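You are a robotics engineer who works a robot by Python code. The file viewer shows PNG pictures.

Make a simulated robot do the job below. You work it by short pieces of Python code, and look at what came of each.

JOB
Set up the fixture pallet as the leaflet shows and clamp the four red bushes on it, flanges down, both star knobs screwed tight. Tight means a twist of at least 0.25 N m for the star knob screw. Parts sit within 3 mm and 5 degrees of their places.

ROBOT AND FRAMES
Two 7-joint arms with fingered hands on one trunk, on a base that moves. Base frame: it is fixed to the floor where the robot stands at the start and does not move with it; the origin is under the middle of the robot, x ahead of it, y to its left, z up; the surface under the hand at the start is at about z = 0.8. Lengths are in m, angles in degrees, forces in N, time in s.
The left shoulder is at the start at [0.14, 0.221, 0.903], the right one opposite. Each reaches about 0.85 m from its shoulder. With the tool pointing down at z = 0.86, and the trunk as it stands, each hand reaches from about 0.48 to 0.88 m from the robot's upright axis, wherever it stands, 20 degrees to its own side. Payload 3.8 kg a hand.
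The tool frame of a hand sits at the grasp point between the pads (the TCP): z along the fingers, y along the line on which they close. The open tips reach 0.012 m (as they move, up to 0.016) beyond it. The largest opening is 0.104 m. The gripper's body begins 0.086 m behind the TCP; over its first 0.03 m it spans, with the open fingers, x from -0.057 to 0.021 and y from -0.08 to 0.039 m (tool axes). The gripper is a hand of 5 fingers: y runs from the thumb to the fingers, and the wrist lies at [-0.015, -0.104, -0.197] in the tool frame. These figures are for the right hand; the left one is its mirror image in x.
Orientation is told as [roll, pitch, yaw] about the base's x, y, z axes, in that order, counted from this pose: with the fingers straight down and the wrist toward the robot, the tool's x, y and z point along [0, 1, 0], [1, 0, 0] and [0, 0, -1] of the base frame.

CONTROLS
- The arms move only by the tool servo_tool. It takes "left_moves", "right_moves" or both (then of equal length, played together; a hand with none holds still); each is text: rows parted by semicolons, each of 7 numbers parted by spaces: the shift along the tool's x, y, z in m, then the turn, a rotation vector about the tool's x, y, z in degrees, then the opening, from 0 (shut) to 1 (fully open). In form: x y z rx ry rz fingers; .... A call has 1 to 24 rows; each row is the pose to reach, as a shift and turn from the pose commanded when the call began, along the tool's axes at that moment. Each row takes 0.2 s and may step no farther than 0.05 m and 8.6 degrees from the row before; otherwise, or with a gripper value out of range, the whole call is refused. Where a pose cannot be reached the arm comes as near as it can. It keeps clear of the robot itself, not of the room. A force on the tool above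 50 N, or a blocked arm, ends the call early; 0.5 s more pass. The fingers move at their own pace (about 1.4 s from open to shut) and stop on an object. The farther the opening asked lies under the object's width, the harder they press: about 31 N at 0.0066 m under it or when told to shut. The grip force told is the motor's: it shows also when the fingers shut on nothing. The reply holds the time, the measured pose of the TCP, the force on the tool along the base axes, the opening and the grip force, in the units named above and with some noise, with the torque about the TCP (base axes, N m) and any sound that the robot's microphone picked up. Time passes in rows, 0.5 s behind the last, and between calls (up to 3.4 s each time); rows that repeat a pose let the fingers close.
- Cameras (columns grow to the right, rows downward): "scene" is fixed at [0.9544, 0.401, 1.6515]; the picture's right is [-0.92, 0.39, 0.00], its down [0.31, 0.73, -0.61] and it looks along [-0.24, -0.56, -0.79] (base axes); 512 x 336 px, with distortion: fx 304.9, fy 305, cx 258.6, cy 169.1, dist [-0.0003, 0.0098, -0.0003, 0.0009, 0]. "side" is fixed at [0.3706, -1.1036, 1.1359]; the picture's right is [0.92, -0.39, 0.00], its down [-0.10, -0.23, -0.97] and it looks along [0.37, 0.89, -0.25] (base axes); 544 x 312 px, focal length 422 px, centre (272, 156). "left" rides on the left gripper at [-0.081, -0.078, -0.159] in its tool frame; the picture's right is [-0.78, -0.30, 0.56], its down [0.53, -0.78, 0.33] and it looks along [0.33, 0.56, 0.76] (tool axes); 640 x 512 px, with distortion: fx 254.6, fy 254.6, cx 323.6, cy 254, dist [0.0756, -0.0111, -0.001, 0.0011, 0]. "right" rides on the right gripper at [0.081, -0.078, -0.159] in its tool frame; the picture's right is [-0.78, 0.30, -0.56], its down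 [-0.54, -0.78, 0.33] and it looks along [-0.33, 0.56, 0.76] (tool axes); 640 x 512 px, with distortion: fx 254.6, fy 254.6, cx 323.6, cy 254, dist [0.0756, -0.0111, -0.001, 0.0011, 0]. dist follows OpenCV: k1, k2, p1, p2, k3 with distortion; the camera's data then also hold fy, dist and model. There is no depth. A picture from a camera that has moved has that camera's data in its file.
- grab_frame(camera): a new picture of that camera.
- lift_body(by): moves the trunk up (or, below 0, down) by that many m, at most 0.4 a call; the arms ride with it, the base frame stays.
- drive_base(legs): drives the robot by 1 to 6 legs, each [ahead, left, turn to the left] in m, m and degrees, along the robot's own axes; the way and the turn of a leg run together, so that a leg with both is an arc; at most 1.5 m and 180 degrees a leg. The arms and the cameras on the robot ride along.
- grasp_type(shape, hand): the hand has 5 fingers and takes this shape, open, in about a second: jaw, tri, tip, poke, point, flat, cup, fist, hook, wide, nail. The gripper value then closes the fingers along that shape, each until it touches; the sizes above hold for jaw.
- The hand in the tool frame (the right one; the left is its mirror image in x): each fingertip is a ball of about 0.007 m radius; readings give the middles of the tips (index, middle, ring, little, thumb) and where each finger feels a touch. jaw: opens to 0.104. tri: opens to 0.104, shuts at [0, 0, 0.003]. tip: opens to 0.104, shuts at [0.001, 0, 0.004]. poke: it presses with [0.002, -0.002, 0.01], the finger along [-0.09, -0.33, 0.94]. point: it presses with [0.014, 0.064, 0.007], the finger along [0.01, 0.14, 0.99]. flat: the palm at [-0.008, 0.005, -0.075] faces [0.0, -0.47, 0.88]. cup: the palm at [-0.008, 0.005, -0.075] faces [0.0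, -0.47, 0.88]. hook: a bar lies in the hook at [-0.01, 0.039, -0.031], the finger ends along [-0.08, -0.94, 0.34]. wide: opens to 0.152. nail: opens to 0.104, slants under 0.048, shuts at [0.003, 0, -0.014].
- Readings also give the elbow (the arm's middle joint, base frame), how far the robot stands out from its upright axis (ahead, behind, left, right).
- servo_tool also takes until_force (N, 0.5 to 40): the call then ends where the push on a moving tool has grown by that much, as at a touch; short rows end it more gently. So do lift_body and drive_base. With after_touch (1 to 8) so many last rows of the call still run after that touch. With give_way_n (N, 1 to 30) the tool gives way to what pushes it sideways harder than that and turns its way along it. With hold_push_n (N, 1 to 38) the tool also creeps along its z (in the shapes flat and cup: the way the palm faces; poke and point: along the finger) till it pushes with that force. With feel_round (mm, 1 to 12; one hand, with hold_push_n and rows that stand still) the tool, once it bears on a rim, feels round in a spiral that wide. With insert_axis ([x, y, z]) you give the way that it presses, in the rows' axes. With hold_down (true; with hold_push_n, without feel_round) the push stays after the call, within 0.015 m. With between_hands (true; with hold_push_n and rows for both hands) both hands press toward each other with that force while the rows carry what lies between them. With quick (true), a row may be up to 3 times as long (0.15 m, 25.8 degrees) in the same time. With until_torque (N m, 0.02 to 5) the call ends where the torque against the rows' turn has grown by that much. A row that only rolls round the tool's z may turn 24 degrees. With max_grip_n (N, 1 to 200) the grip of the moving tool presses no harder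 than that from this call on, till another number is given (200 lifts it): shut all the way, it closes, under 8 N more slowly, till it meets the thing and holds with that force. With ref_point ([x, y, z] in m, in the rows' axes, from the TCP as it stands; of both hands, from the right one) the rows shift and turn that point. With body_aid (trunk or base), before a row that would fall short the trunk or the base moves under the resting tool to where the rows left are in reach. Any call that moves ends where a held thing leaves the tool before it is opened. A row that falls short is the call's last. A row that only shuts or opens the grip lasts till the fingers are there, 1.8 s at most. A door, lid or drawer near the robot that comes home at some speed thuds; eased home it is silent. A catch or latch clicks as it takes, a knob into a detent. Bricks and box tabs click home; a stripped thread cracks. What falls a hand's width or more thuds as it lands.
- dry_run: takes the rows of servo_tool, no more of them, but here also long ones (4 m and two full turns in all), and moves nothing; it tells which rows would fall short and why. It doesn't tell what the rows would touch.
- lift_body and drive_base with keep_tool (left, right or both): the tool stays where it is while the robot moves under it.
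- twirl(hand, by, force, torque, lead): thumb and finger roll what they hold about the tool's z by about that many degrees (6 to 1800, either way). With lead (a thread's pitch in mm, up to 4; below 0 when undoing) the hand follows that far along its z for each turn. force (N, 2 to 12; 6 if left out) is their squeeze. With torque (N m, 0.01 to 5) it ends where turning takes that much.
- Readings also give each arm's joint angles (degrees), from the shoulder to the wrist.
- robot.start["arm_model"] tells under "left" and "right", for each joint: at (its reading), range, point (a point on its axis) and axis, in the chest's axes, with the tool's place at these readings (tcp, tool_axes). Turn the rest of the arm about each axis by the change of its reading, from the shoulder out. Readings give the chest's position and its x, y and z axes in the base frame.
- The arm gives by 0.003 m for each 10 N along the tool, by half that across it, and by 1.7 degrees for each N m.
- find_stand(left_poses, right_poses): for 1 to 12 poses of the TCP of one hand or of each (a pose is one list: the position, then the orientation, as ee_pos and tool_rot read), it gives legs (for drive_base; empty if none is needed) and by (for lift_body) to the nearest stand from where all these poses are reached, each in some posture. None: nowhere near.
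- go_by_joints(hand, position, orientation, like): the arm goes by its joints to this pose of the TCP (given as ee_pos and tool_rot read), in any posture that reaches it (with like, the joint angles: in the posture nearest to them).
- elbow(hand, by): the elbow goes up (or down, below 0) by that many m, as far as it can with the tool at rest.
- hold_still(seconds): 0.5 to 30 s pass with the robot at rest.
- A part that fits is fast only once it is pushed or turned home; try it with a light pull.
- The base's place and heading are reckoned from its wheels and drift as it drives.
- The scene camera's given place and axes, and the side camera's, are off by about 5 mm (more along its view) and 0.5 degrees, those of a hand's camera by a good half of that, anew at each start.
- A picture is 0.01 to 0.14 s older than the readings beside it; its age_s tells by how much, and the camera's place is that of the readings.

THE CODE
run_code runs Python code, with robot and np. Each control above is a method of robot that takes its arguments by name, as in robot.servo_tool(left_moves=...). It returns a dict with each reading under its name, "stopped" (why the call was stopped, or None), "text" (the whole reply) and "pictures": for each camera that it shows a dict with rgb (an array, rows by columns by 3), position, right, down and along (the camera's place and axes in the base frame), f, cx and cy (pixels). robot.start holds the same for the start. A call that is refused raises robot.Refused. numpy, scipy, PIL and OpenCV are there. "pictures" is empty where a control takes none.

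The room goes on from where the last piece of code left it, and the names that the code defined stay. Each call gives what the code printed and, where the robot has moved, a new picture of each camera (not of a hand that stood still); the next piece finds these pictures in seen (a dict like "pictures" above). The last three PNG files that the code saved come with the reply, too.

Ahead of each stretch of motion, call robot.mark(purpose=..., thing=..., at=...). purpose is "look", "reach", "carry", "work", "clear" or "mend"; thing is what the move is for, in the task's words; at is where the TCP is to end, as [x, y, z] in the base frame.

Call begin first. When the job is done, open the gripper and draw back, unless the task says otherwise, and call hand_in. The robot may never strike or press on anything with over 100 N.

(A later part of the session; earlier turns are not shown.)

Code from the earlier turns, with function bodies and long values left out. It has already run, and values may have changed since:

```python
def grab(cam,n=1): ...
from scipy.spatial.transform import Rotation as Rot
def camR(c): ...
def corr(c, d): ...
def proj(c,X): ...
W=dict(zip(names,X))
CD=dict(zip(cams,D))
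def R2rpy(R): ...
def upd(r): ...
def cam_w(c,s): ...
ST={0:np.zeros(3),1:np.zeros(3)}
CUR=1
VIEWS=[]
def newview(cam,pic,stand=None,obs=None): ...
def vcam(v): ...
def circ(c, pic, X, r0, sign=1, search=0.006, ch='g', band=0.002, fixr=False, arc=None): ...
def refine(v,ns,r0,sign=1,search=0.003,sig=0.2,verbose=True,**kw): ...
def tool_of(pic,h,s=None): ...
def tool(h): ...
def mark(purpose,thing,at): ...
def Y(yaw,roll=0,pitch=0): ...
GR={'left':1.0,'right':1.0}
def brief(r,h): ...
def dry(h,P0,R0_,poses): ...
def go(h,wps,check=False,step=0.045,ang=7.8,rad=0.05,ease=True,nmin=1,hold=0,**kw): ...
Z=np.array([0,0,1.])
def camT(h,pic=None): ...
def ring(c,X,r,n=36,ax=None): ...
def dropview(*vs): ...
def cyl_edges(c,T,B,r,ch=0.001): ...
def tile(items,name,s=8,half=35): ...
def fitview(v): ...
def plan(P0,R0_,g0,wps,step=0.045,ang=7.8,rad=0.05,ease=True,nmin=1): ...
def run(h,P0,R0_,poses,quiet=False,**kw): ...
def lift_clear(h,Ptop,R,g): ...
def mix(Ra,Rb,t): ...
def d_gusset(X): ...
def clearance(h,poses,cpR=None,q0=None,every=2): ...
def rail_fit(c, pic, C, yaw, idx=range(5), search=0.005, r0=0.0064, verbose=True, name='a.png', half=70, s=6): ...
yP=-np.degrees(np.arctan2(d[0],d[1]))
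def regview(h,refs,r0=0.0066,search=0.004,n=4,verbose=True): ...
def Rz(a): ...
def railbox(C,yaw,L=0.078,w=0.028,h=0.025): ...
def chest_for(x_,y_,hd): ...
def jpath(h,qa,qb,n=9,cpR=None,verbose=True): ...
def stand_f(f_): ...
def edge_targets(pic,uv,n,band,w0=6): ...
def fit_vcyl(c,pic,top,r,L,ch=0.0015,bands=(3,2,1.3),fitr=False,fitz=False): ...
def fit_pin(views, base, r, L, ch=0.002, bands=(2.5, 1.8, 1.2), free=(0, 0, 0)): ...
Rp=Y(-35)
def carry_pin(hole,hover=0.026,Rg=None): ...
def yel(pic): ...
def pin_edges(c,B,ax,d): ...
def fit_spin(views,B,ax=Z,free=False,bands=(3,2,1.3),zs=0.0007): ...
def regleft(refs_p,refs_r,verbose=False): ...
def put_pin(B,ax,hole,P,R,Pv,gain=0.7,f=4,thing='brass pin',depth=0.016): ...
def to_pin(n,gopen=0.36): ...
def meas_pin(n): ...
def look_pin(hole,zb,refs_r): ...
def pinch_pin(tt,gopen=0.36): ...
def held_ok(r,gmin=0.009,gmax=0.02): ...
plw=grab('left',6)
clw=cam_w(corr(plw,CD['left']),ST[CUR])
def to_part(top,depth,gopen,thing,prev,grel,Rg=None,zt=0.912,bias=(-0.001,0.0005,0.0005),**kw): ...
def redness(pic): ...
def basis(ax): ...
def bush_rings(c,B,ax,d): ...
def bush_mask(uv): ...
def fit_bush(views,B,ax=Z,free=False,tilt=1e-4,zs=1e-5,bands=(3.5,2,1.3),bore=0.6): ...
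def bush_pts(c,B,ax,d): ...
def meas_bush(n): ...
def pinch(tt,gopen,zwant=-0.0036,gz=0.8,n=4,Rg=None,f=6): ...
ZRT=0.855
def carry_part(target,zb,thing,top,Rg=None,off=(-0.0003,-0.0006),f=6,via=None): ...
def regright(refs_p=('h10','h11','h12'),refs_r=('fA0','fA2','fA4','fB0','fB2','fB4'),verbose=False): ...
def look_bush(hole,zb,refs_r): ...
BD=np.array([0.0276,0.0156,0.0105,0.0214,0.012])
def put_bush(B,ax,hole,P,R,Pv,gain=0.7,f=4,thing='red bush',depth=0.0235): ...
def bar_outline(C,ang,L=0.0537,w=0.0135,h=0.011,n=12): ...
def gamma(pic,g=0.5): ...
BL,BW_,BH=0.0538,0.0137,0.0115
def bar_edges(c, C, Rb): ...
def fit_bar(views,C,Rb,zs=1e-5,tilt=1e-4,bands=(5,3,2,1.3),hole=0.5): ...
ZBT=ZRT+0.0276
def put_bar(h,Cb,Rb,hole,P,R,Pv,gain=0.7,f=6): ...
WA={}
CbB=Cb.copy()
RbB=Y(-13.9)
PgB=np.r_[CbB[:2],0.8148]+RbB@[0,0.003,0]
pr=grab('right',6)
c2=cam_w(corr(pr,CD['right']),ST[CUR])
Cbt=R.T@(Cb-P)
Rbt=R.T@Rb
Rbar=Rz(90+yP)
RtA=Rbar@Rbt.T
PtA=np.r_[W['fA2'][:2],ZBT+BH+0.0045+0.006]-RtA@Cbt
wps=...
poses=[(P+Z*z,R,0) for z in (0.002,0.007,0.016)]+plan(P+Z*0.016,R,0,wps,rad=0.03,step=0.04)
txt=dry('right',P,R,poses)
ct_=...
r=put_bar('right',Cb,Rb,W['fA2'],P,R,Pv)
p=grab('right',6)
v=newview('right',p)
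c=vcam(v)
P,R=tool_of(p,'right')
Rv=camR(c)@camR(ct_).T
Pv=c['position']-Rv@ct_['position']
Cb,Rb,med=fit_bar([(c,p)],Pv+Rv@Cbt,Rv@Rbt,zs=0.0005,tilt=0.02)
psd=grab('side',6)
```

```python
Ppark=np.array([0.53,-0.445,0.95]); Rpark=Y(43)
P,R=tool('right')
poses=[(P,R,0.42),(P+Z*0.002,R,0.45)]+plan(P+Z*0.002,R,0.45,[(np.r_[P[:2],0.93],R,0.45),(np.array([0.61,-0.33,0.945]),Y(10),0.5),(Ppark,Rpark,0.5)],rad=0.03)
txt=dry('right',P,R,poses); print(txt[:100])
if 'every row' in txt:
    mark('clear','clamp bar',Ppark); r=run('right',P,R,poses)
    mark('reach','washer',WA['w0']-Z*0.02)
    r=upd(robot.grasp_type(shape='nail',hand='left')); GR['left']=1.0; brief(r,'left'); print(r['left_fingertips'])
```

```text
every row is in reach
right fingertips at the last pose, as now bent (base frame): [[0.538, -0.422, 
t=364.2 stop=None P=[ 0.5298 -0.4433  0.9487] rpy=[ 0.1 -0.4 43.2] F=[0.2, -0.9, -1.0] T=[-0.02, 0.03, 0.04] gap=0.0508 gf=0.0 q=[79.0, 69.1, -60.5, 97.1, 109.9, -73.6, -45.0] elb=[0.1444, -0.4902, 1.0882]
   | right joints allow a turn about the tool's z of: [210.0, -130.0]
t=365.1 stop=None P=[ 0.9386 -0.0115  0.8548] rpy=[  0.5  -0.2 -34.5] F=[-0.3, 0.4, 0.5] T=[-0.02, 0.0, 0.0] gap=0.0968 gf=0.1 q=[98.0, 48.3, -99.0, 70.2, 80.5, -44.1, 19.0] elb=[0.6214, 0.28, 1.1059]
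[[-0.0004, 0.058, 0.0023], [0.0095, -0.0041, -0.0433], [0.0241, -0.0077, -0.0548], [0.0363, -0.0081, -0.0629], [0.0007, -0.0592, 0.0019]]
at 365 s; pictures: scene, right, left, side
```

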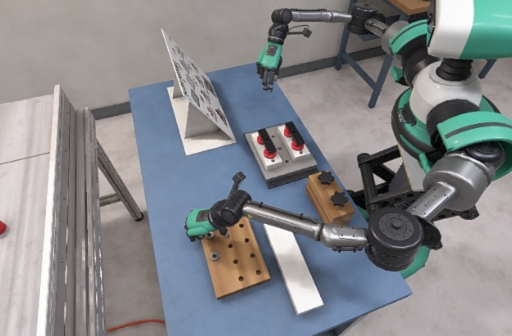

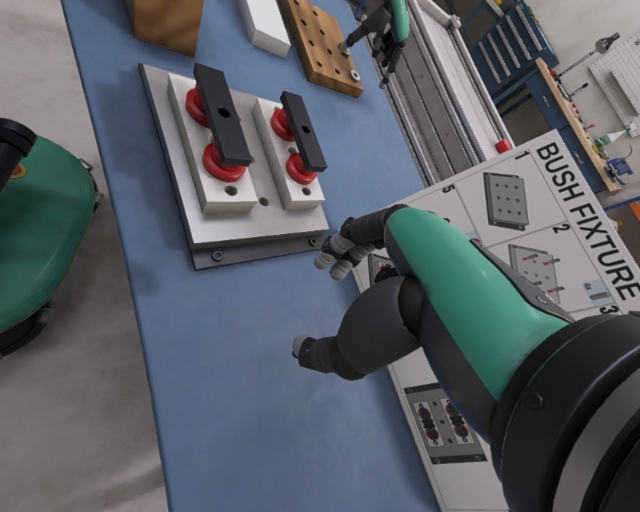

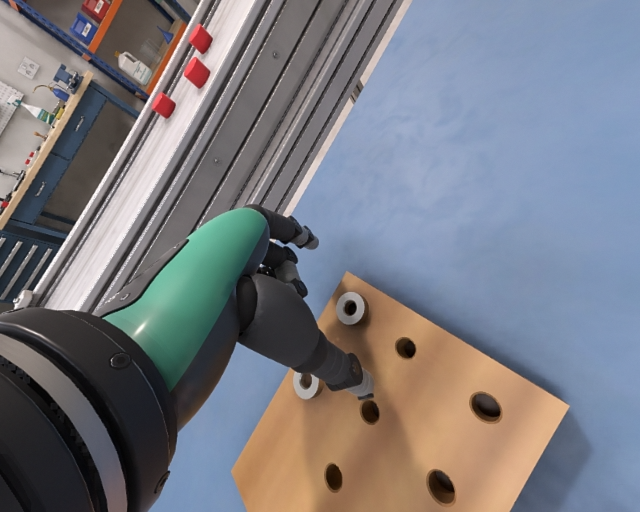

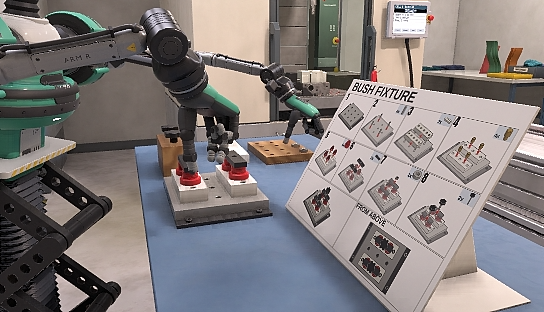

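```python
vr=newview('right',grab('right',6)); refine(vr,['h12'],0.0064,search=0.004); refine(vr,['fA0','fB0','fA2','fA4'],0.0061,search=0.004); fitview(vr); cr=vcam(vr); print(vr['obs'].keys(),vr['d'])
P,R=tool('left'); pl=grab('left',6); cl=cam_w(corr(pl,CD['left']),ST[CUR])
def meas_washer(c,p,X,search=0.004):
    o=circ(c,p,X,0.013,-1,search=search,ch='b'); o2=circ(c,p,o[0],0.0065,1,search=0.001,ch='b'); print(np.round(o[0],4),np.round(o[1]*1000,2),'med %.2f ok %.2f'%o[2:],'| bore',np.round((o2[0]-o[0])*1000,2),np.round(o2[1]*1000,2),'med %.2f'%o2[2]); return o[0],o2[0]
X,X2=meas_washer(cl,pl,WA['w0']); WA['w0']=X
tile([(pl,np.vstack([ring(cl,X,0.013),ring(cl,X2,0.0065)[::2],ring(cl,X-Z*0.0065,0.013)[::2]]))],'a.png',s=10,half=30)
PN=np.array([-0.002,-0.0015,0])
Pw=np.r_[X[:2],0.834]-Rp@PN
mark('reach','washer',Pw-Z*0.012)
r=run('left',P,R,[(Pw+Z*z,Rp,g) for z,g in [(0.019,0.8),(0.016,0.6),(0.012,0.45),(0.008,0.36),(0.004,0.36),(0.001,0.36),(0,0.36)]],max_grip_n=5)
P,R=tool('left'); tp=np.array(r['left_fingertips'])[[0,4]]; print(tp,np.round(P+tp@R.T,4))
```

```text
right h12 [-0.66  0.52] r 6.33 med 0.13 ok 1.00 True
right fA0 [-0.12  0.57] r 6.33 med 0.27 ok 1.00 False
right fB0 [-0.32 -0.13] r 6.30 med 0.10 ok 1.00 True
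right fA2 [ 0.41 -0.3 ] r 6.84 med 0.16 ok 0.90 False
right fA4 [ 0.39 -0.11] r 7.67 med 0.20 ok 0.52 False
dict_keys(['h12', 'fB0']) [ 0.0002  0.     -0.     -0.0002  0.0006  0.0002]
[ 0.9333 -0.0112  0.8305] 13.19 med 0.05 ok 0.94 | bore [ 0.04 -0.1   0.  ] 6.3 med 0.09
t=372.0 stop=None P=[ 0.9362 -0.0086  0.8321] rpy=[ -0.1  -0.2 -35. ] F=[0.2, -0.8, 0.3] T=[0.02, 0.03, 0.0] gap=0.0361 gf=0.1 q=[95.5, 48.4, -98.8, 69.8, 80.4, -41.7, 18.3] elb=[0.6182, 0.2853, 1.0994]
   | left joints allow a turn about the tool's z of: [50.0, -100.0]
[[-0.0022  0.0237 -0.014 ]
 [-0.001  -0.0265 -0.0159]] [[ 0.9543 -0.024   0.8462]
 [ 0.9139  0.0058  0.848 ]]
at 372 s; pictures: scene, left, side, a.png
```

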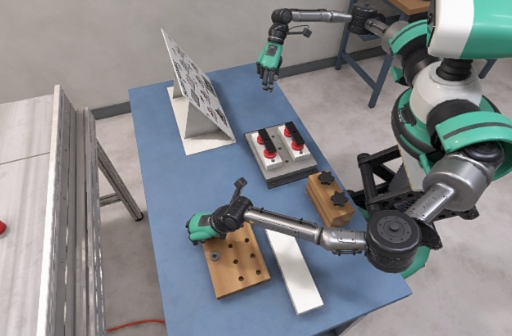

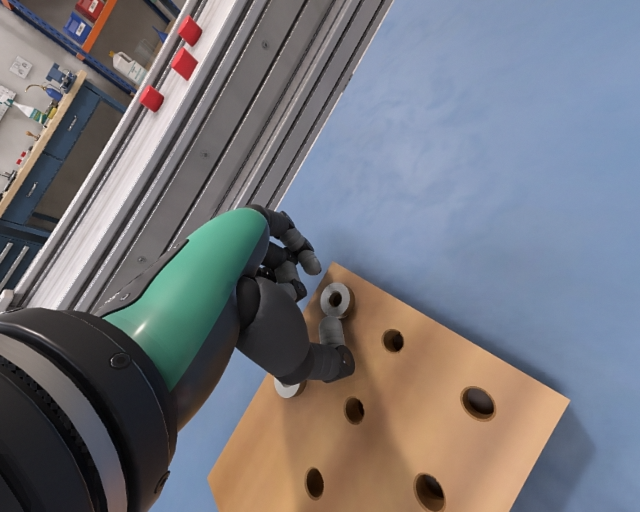

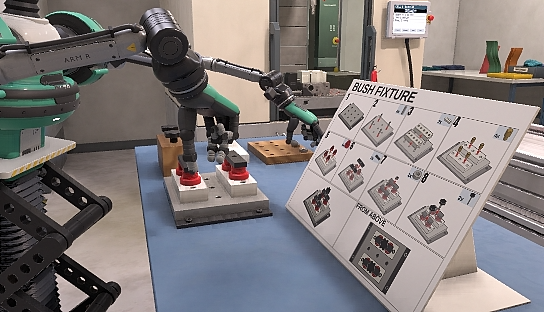

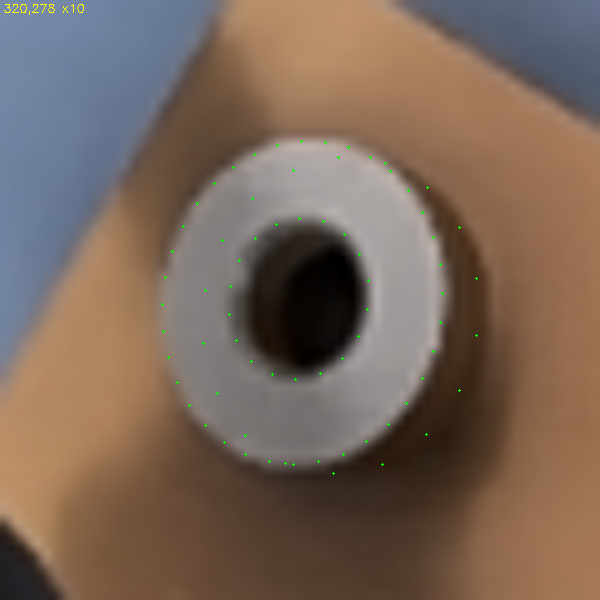

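```python
V1=(cl,pl)
X1,r1,L1,med=fit_pin([V1],np.r_[X[:2]-[0.0007,0],0.824],0.013,0.008,ch=0.0003,bands=(1.5,1.2,1),free=(0,1,1)); print(np.round(X1,4),r1,L1,med)
X3,r3,L3,med=fit_pin([(clw,plw)],np.r_[0.933,-0.0128,0.824],0.013,0.008,ch=0.0003,bands=(2,1.2,1),free=(0,1,1)); print(np.round(X3,4),r3,L3,med)
pl=grab('left',6); cl=cam_w(corr(pl,CD['left']),ST[CUR]); P,R=tool('left')
X2,r2,L2,med=fit_pin([(cl,pl)],X1,r1,L1,ch=0.0003,bands=(2.5,1.5,1),free=(0,0,0)); print(np.round(X2,4),med,'in tool',np.round(R.T@(X2-P)*1000,1))
tile([(V1[1],cyl_edges(V1[0],X1+Z*L1,X1,r1,0.0003)[0]),(plw,cyl_edges(clw,X3+Z*L3,X3,r3,0.0003)[0]),(pl,cyl_edges(cl,X2+Z*L2,X2,r2,0.0003)[0])],'a.png',s=8,half=28)
```

```text
[ 0.9321 -0.0114  0.824 ] 0.013022519914208847 0.008930373720981637 0.09157809330705156
[ 0.9317 -0.0121  0.824 ] 0.013017353223337753 0.008837164010432925 0.08225166835524766
[ 0.931  -0.0106  0.824 ] 0.10425538581875188 in tool [-4.5 -3.1  8.1]
at 372 s; pictures: a.png
```

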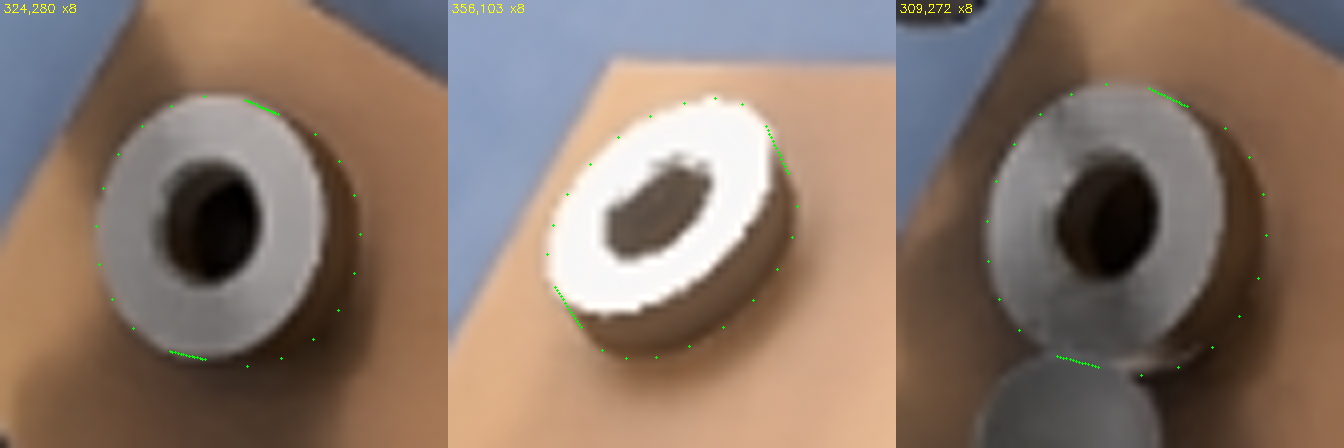

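```python
tp=np.array(r['left_fingertips'])[[0,4]].mean(0); tw=R.T@(X2-P)
Pw=P+R@np.array([tw[0]-tp[0]-0.0004,tw[1]-tp[1]-0.0003,0])
mark('reach','washer',Pw-Z*0.015)
r=run('left',P,R,[(Pw-Z*z,Rp,0.36) for z in (0.002,0.005,0.008,0.011,0.014,0.017,0.020)],until_force=3)
P,R=tool('left'); tp=np.array(r['left_fingertips'])[[0,4]]; print(tp,np.round(P+tp@R.T,4))
pl=grab('left',6); cl=cam_w(corr(pl,CD['left']),ST[CUR])
X2,r2,L2,med=fit_pin([(cl,pl)],X2,0.013,0.0087,ch=0.0003,bands=(2.5,1.5,1),free=(0,0,0)); print(np.round(X2,4),med,'in tool',np.round(R.T@(X2-P)*1000,1))
tile([(pl,cyl_edges(cl,X2+Z*L2,X2,r2,0.0003)[0])],'a.png',s=8,half=55)
```

```text
t=374.1 stop=stopped in row 7 (left hand): the force on the tool changed by as much as was asked; the commanded pose now lies on the row's line, as far along as the tool got P=[ 0.9326 -0.0106  0.8179] rpy=[ -0.1   0.2 -35.1] F=[0.7, 0.0, 1.3] T=[-0.02, -0.04, 0.0] gap=0.0372 gf=0.0 q=[93.9, 47.7, -98.7, 69.2, 79.7, -40.8, 18.9] elb=[0.6174, 0.278, 1.0937]
   | left_touch: [[-0.0053, 0.0221, -0.0065], -, -, -, -]
   | left joints allow a turn about the tool's z of: [50.0, -100.0]
   | stopped in row 7 (left hand): the force on the tool changed by as much as was asked; the commanded pose now lies on the row's line, as far along as the tool got
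[[-0.0024  0.0255 -0.0142]
 [-0.0012 -0.0257 -0.0146]] [[ 0.9521 -0.0272  0.832 ]
 [ 0.9109  0.0032  0.8326]]
[ 0.9314 -0.0102  0.824 ] 0.05064713845319942 in tool [-0.4 -1.2 -6.1]
at 374 s; pictures: scene, left, side, a.png
```

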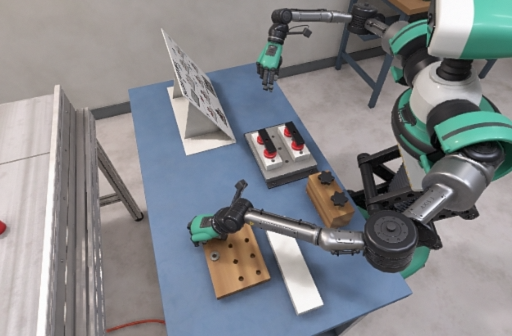

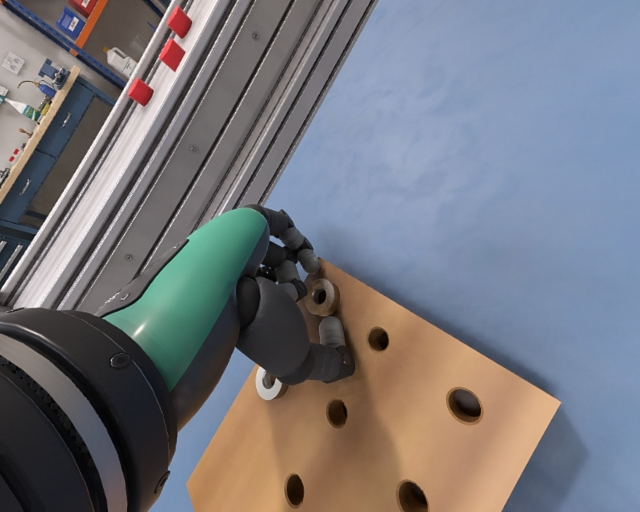

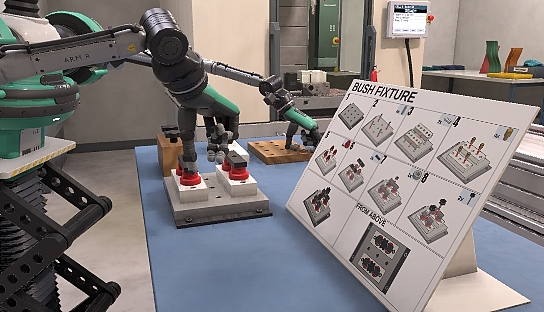

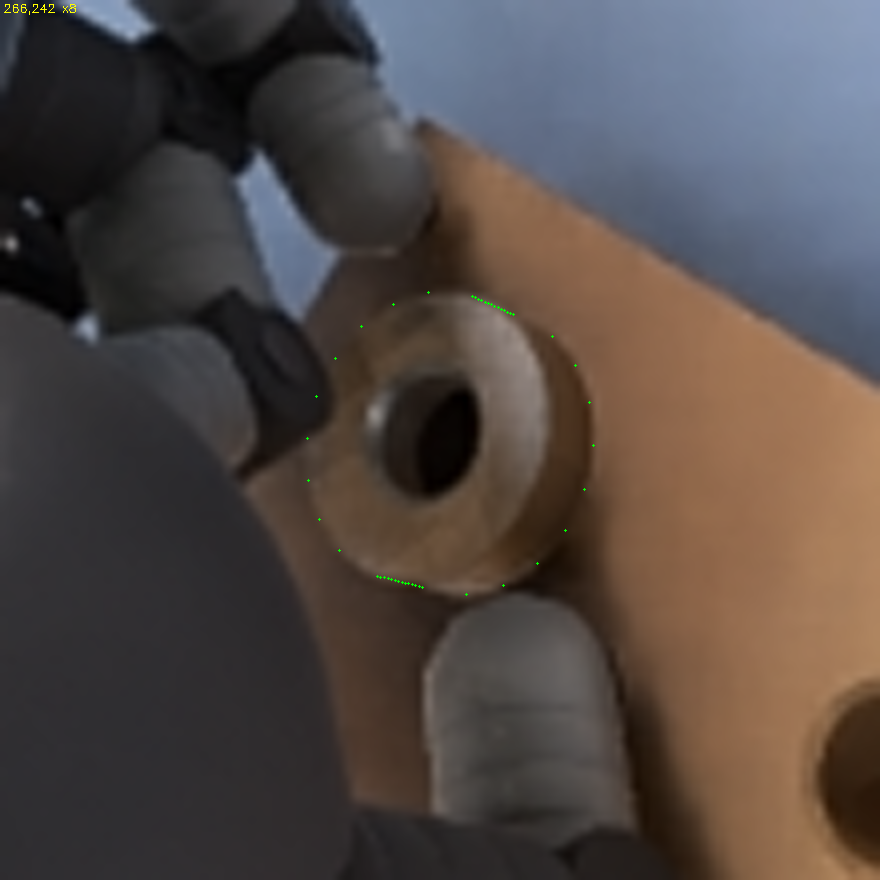

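```python
mark('reach','washer',P)
r=run('left',P,R,[(P,R,0.0)]*5,max_grip_n=5,hold_push_n=3); print(r['left_fingertips'])
P,R=tool('left'); pl=grab('left',6); cl=cam_w(corr(pl,CD['left']),ST[CUR])
X2,r2,L2,med=fit_pin([(cl,pl)],X2,0.013,0.0087,ch=0.0003,bands=(2.5,1.5,1),free=(0,0,0)); print(np.round(X2,4),med,'in tool',np.round(R.T@(X2-P)*1000,1))
tile([(pl,cyl_edges(cl,X2+Z*L2,X2,r2,0.0003)[0])],'a.png',s=8,half=55)
```

```text
t=376.6 stop=None P=[ 0.933  -0.0122  0.8174] rpy=[ -0.3   0.2 -35.1] F=[-0.8, 0.7, 3.0] T=[-0.04, -0.02, 0.04] gap=0.021 gf=4.8 q=[93.9, 47.8, -98.7, 69.4, 79.5, -40.8, 19.1] elb=[0.6174, 0.278, 1.0937]
   | left_mean force: [-0.4, 1.3, 3.43]
   | left_touch: [[-0.0006, 0.0124, -0.0105], -, -, -, [-0.001, -0.013, -0.0113]]
   | right_mean force: [-0.11, 0.15, 0.19]
   | left joints allow a turn about the tool's z of: [50.0, -100.0]
[[-0.0031, 0.0172, -0.0142], [0.01, -0.0044, -0.0574], [0.0251, -0.005, -0.0647], [0.0365, -0.0058, -0.0701], [-0.0029, -0.0193, -0.0149]]
[ 0.9318 -0.012   0.824 ] 0.10825921747421868 in tool [-0.6 -1.2 -6.6]
at 377 s; pictures: scene, left, side, a.png
```

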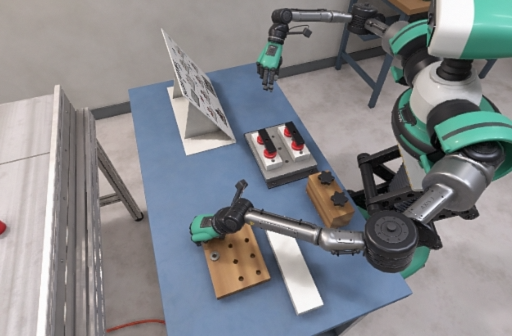

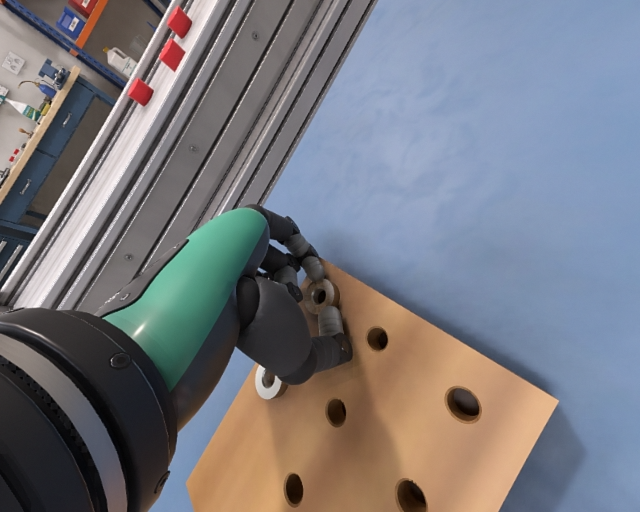

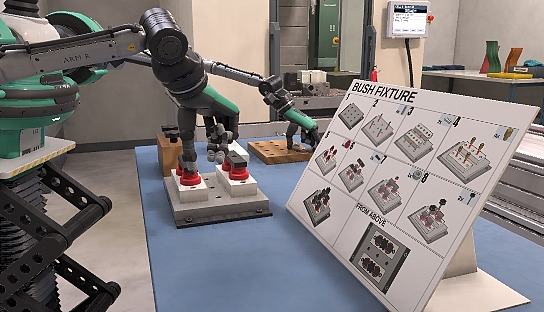

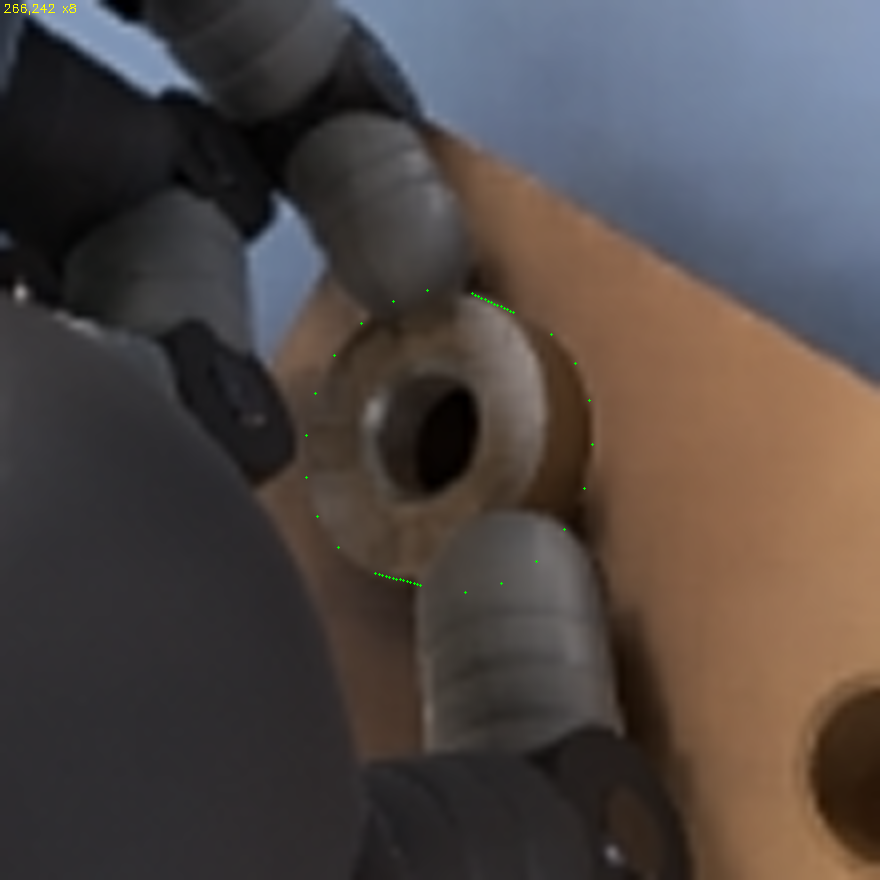

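```python
Wt=R.T@(X2-P)
ZBAR=ZBT+0.012
def carry_washer(hole,bias):
    P,R=tool('left'); Ph=np.r_[hole[:2]+bias,ZBAR+0.007]-Rp@Wt; mark('carry','washer',Ph)
    r=lift_clear('left',P+Z*0.02,R,0)
    t=r.get('left_touch'); print(t)
    if not(r['left_gripper_force']>3.5 and r['left_finger_gap']>0.015): return None
    P,R=tool('left')
    return go('left',[(np.r_[P[:2]+(Ph-P)[:2]*0.05,0.895],R,0),(np.r_[Ph[:2]+(P-Ph)[:2]*0.3,0.918],Rp,0),(np.r_[Ph[:2]+(P-Ph)[:2]*0.03,0.912],Rp,0),(Ph,Rp,0)],rad=0.03,step=0.035,max_grip_n=5)
r=carry_washer(W['fA2'],np.array([0.001,-0.0015]))
```

```text
t=378.0 stop=None P=[ 0.9321 -0.0135  0.8355] rpy=[ -0.2   0.3 -35. ] F=[-0.5, -0.6, 0.0] T=[-0.02, 0.03, 0.0] gap=0.0205 gf=5.0 q=[95.4, 48.5, -97.7, 70.6, 79.7, -43.2, 18.9] elb=[0.6218, 0.2838, 1.099]
   | left_touch: [[-0.0011, 0.0133, -0.011], -, -, -, [-0.0008, -0.0133, -0.0107]]
   | left joints allow a turn about the tool's z of: [50.0, -100.0]
[[-0.0011, 0.0133, -0.011], None, None, None, [-0.0008, -0.0133, -0.0107]]
t=381.5 stop=None P=[ 0.6513 -0.2378  0.8936] rpy=[  0.1  -0.2 -34.9] F=[0.5, -0.3, -0.3] T=[0.02, -0.02, -0.01] gap=0.0205 gf=4.9 q=[104.0, 24.0, -99.2, 103.7, 55.2, -71.8, 79.0] elb=[0.6287, 0.1561, 1.1345]
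   | left_touch: [[-0.0006, 0.012, -0.0109], -, -, -, [-0.0007, -0.0136, -0.011]]
   | left joints allow a turn about the tool's z of: [150.0, -130.0]
at 381 s; pictures: scene, left, side
```

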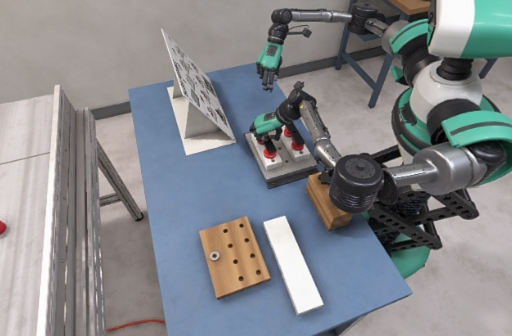

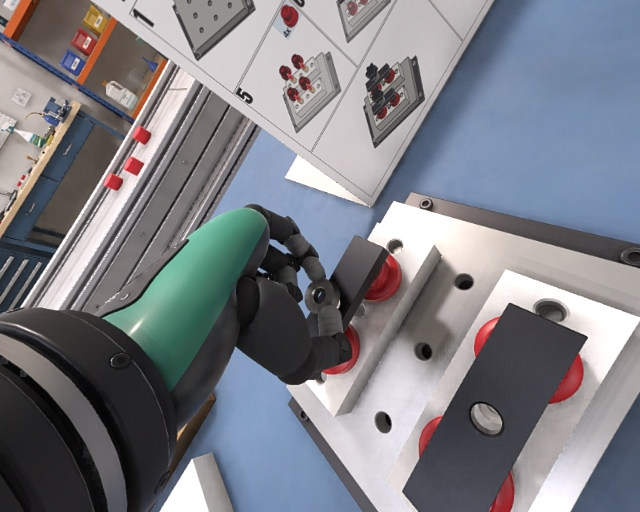

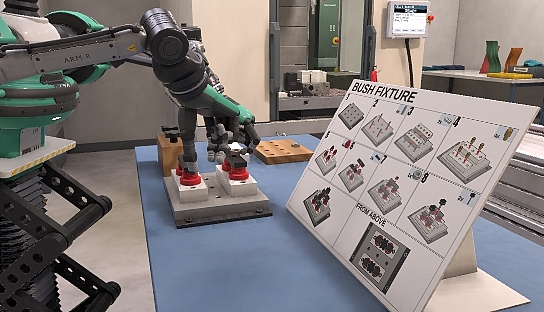

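```python
cl,pl,P,R,Pv,Rv=regleft(['h10','h11','h12'],['fA0','fB0'],verbose=True); pr=grab('right',6)
BARS={}
for n in ['fA2','fB2']:
    Cb,Rb,med=fit_bar([(cl,pl),(cr,pr)],np.r_[W[n][:2],ZBAR],Rz(90+yP),zs=0.002,tilt=0.01,bands=(3,2,1.3),hole=0.0 if n=='fA2' else 0.5); BARS[n]=(Cb,Rb)
    print(n,np.round((Cb-np.r_[W[n][:2],ZBAR])*1000,1),np.round(Rot.from_matrix(Rz(-90-yP)@Rb).as_euler('xyz',degrees=True),1))
o=circ(cl,pl,BARS['fB2'][0],0.0068,1,search=0.002); print('near hole',np.round((o[0]-W['fB2'])*1000,1),o[1:])
Xw,rw,Lw,med=fit_pin([(cl,pl),(cr,pr)],Pv+Rv@Wt,0.013,0.0087,ch=0.0003,bands=(2,1.5,1),free=(1,0,0)); print('washer',np.round((Xw-BARS['fA2'][0])*1000,1),med,'tool',np.round(Rv.T@(Xw-Pv)*1000,1))
tile([(gamma(p),np.vstack([bar_edges(c,*BARS['fA2'])[0],cyl_edges(c,Xw+Z*Lw,Xw,rw,0.0003)[0],ring(c,Xw+Z*Lw,0.0064)[::2]])) for c,p in [(cl,pl),(cr,pr)]],'a.png',s=6,half=60)
```

```text
left h10 [ 0.02 -0.38] r 6.97 med 0.05 ok 1.00 True
left h11 [-0.08 -0.24] r 6.76 med 0.13 ok 1.00 True
left h12 [-0.   -0.41] r 6.79 med 0.10 ok 1.00 True
left fA0 [0.88 0.08] r 6.88 med 0.45 ok 0.85 False
left fB0 [ 0.34 -0.01] r 6.28 med 0.07 ok 0.81 True
obs ['h10', 'h11', 'h12', 'fB0'] max res px 0.42 dP [-0.2  0.2  0.5] dR [ 0.02 -0.01 -0.01]
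fA2 [-1.2  1.5  1. ] [0.4 0.2 0.3]
fB2 [-0.1  1.1  0.8] [ 0.4  0.1 -0.2]
near hole [-0.1  0.7 40.9] (np.float64(0.006719568541781339), np.float64(0.04066262299151331), np.float64(1.0))
washer [ 3.4 -1.8  6. ] 0.17602009813299094 tool [-1.5 -1.8 -7.5]
at 381 s; pictures: a.png
```

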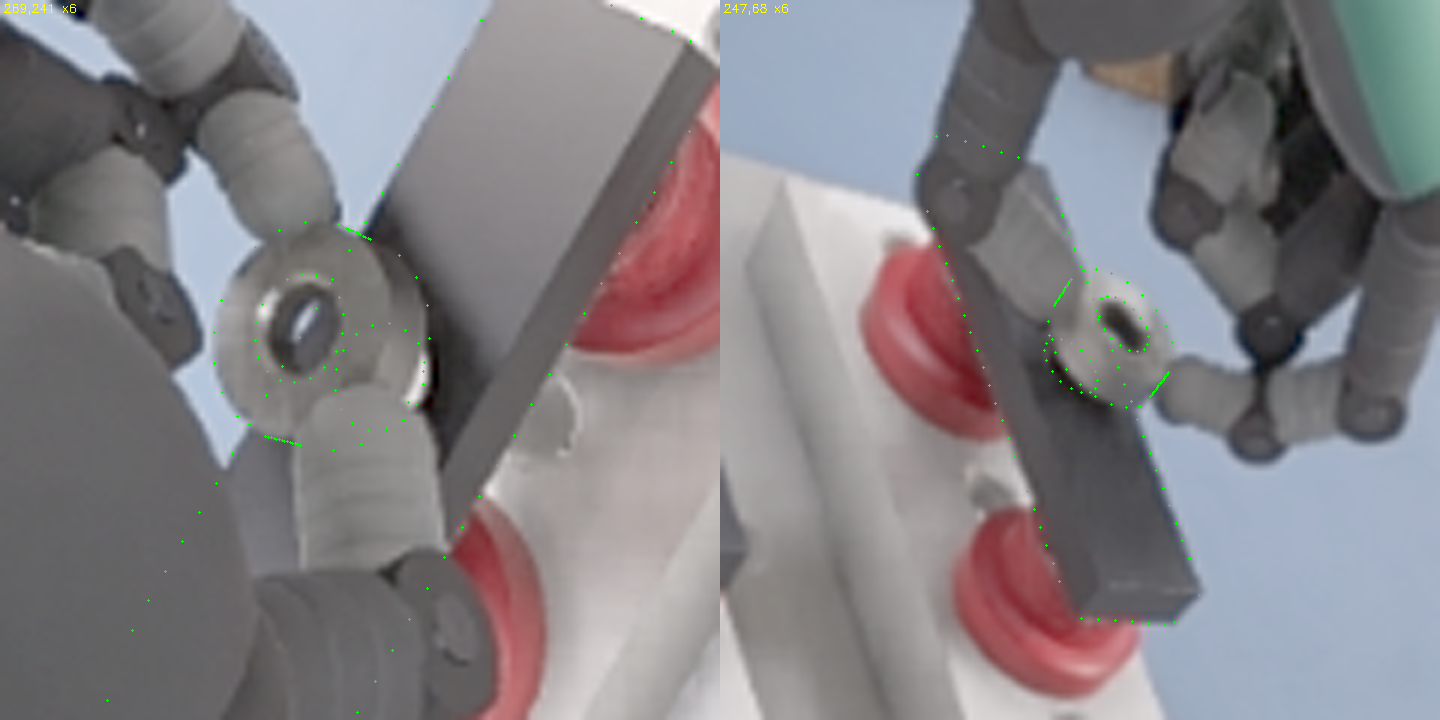

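```python
tgtA=np.r_[(0.7*BARS['fA2'][0]+0.3*W['fA2'])[:2],BARS['fA2'][0][2]]
d=tgtA-Xw; Pn=P+d+np.r_[d[:2]/np.linalg.norm(d[:2])*0.0004,0]
mark('carry','washer',Pn)
r=run('left',P,R,[(Pn+Z*z,R,0) for z in (0.005,0.003,0.0015,0,-0.0015,-0.003)],until_force=2.5)
cl,pl,P,R,Pv,Rv=regleft(['h10','h11','h12'],['fB0']); pr=grab('right',6)
Xw,rw,Lw,med=fit_pin([(cl,pl),(cr,pr)],Pv+Rv@np.array([-0.0015,-0.0018,-0.0075]),0.013,0.0087,ch=0.0003,bands=(2,1.5,1),free=(1,0,0)); print('washer',np.round((Xw-tgtA)*1000,1),med,'tool',np.round(Rv.T@(Xw-Pv)*1000,1))
tile([(gamma(p),np.vstack([bar_edges(c,*BARS['fA2'])[0],cyl_edges(c,Xw+Z*Lw,Xw,rw,0.0003)[0]])) for c,p in [(cl,pl),(cr,pr)]],'a.png',s=8,half=45)
```

```text
t=383.4 stop=stopped in row 6 (left hand): the force on the tool changed by as much as was asked; the commanded pose now lies on the row's line, as far along as the tool got P=[ 0.6453 -0.2371  0.8888] rpy=[  0.   -0.2 -35. ] F=[0.0, 0.2, -0.3] T=[-0.01, 0.02, 0.0] gap=0.0214 gf=4.8 q=[103.3, 23.7, -99.3, 104.2, 54.2, -72.1, 80.0] elb=[0.627, 0.1574, 1.1332]
   | left_touch: [[0.0005, 0.0119, -0.0099], -, -, -, [-0.0014, -0.0128, -0.0124]]
   | left joints allow a turn about the tool's z of: [160.0, -130.0]
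   | stopped in row 6 (left hand): the force on the tool changed by as much as was asked; the commanded pose now lies on the row's line, as far along as the tool got
obs ['h10', 'h11', 'h12', 'fB0'] max res px 0.32 dP [ 0.4 -0.5 -0.2] dR [-0.03 -0.02  0.01]
washer [-1.1 -0.4 -0.4] 0.043079898310349 tool [-0.1 -1.2 -6.5]
at 383 s; pictures: scene, left, side, a.png
```

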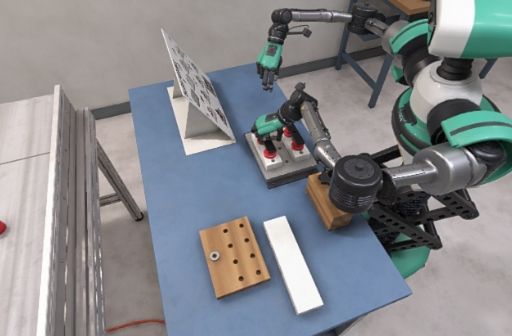

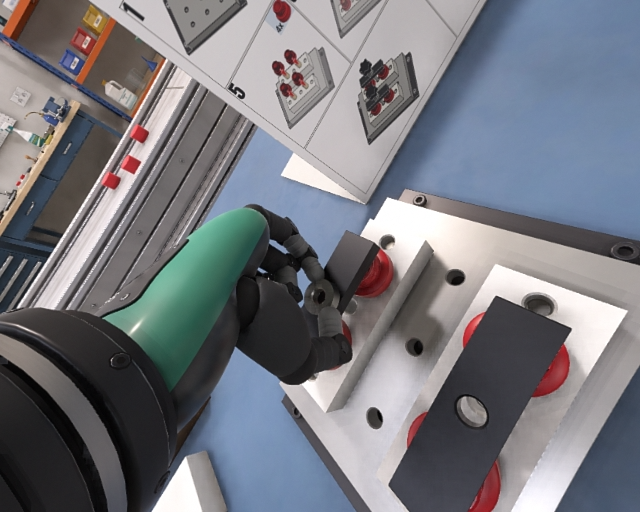

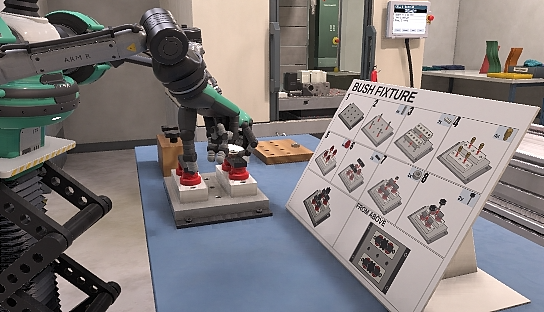

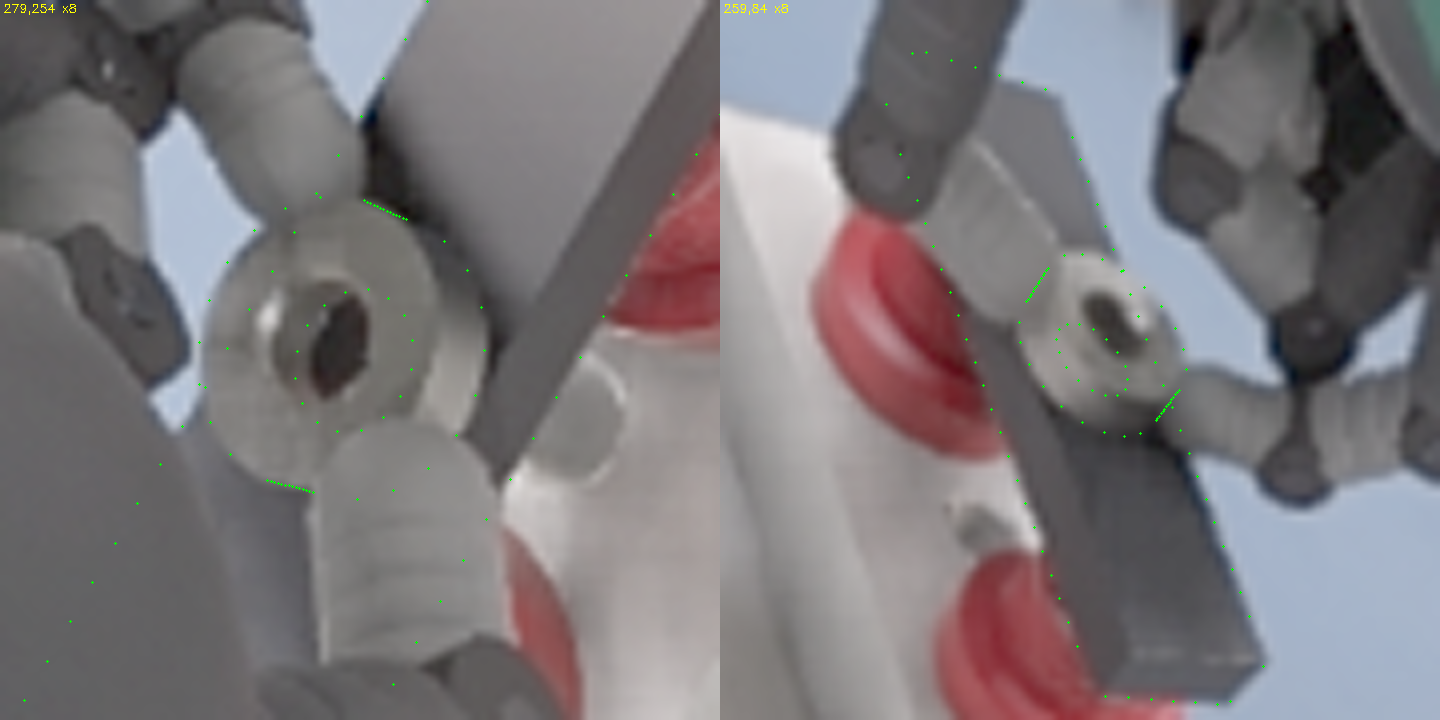

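```python
P,R=tool('left'); P1=P+np.array([0.0014,0.0004,0])
X1=np.r_[WA['w1'][:2]+[-0.0018,0.0012],0.824]
Pw=np.r_[X1[:2],0.830]-Rp@np.array([-0.001,-0.0012,0])+[-0.0015,-0.001,0]
poses=[(P1,R,0),(P1,R,0),(P1,R,0.34),(P1+Z*0.002,R,0.36)]+plan(P1+Z*0.002,R,0.36,[(P1+Z*0.028,R,0.36),(np.r_[Pw[:2]+(P-Pw)[:2]*0.15,0.90],Rp,0.36),(Pw+Z*0.02,Rp,0.36),(Pw+Z*0.006,Rp,0.36)],rad=0.025)+[(Pw+Z*0.002,Rp,0.36),(Pw,Rp,0.36)]
mark('clear','washer',P1+Z*0.028); mark('reach','washer',Pw-Z*0.012)
r=run('left',P,R,poses,max_grip_n=5)
P,R=tool('left'); pl=grab('left',6); cl=cam_w(corr(pl,CD['left']),ST[CUR]); pr=grab('right',6)
X2,r2,L2,med=fit_pin([(cl,pl)],X1,0.013,0.0087,ch=0.0003,bands=(4,2.5,1.5,1),free=(0,0,0)); print(np.round(X2,4),med,'in tool',np.round(R.T@(X2-P)*1000,1),r['left_fingertips'])
Xw,rw,Lw,med=fit_pin([(cr,pr)],tgtA,0.013,0.0087,ch=0.0003,bands=(2,1.5,1),free=(0,0,0)); print('washer',np.round((Xw-tgtA)*1000,1),med)
tile([(pl,cyl_edges(cl,X2+Z*L2,X2,r2,0.0003)[0]),(gamma(pr),np.vstack([cyl_edges(cr,Xw+Z*Lw,Xw,rw,0.0003)[0],bar_edges(cr,*BARS['fA2'])[0][:-16]]))],'a.png',s=8,half=45)
```

```text
t=388.5 stop=None P=[0.9376 0.0551 0.8288] rpy=[  0.2   0.1 -35. ] F=[0.3, 0.3, -0.5] T=[-0.02, 0.01, -0.01] gap=0.0374 gf=0.0 q=[95.5, 56.9, -99.5, 73.2, 84.5, -40.2, 11.3] elb=[0.6037, 0.3254, 1.1018]
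   | left joints allow a turn about the tool's z of: [50.0, -110.0]
[0.9367 0.056  0.824 ] 0.10581276672880052 in tool [ 0.2 -1.2  4.8] [[-0.0017, 0.0257, -0.0143], [0.0088, -0.0036, -0.0471], [0.0257, -0.0074, -0.056], [0.0357, -0.0083, -0.0624], [-0.0008, -0.0272, -0.0152]]
washer [-0.6  0.9 -0. ] 0.08848308411007372
at 388 s; pictures: scene, left, side, a.png
```

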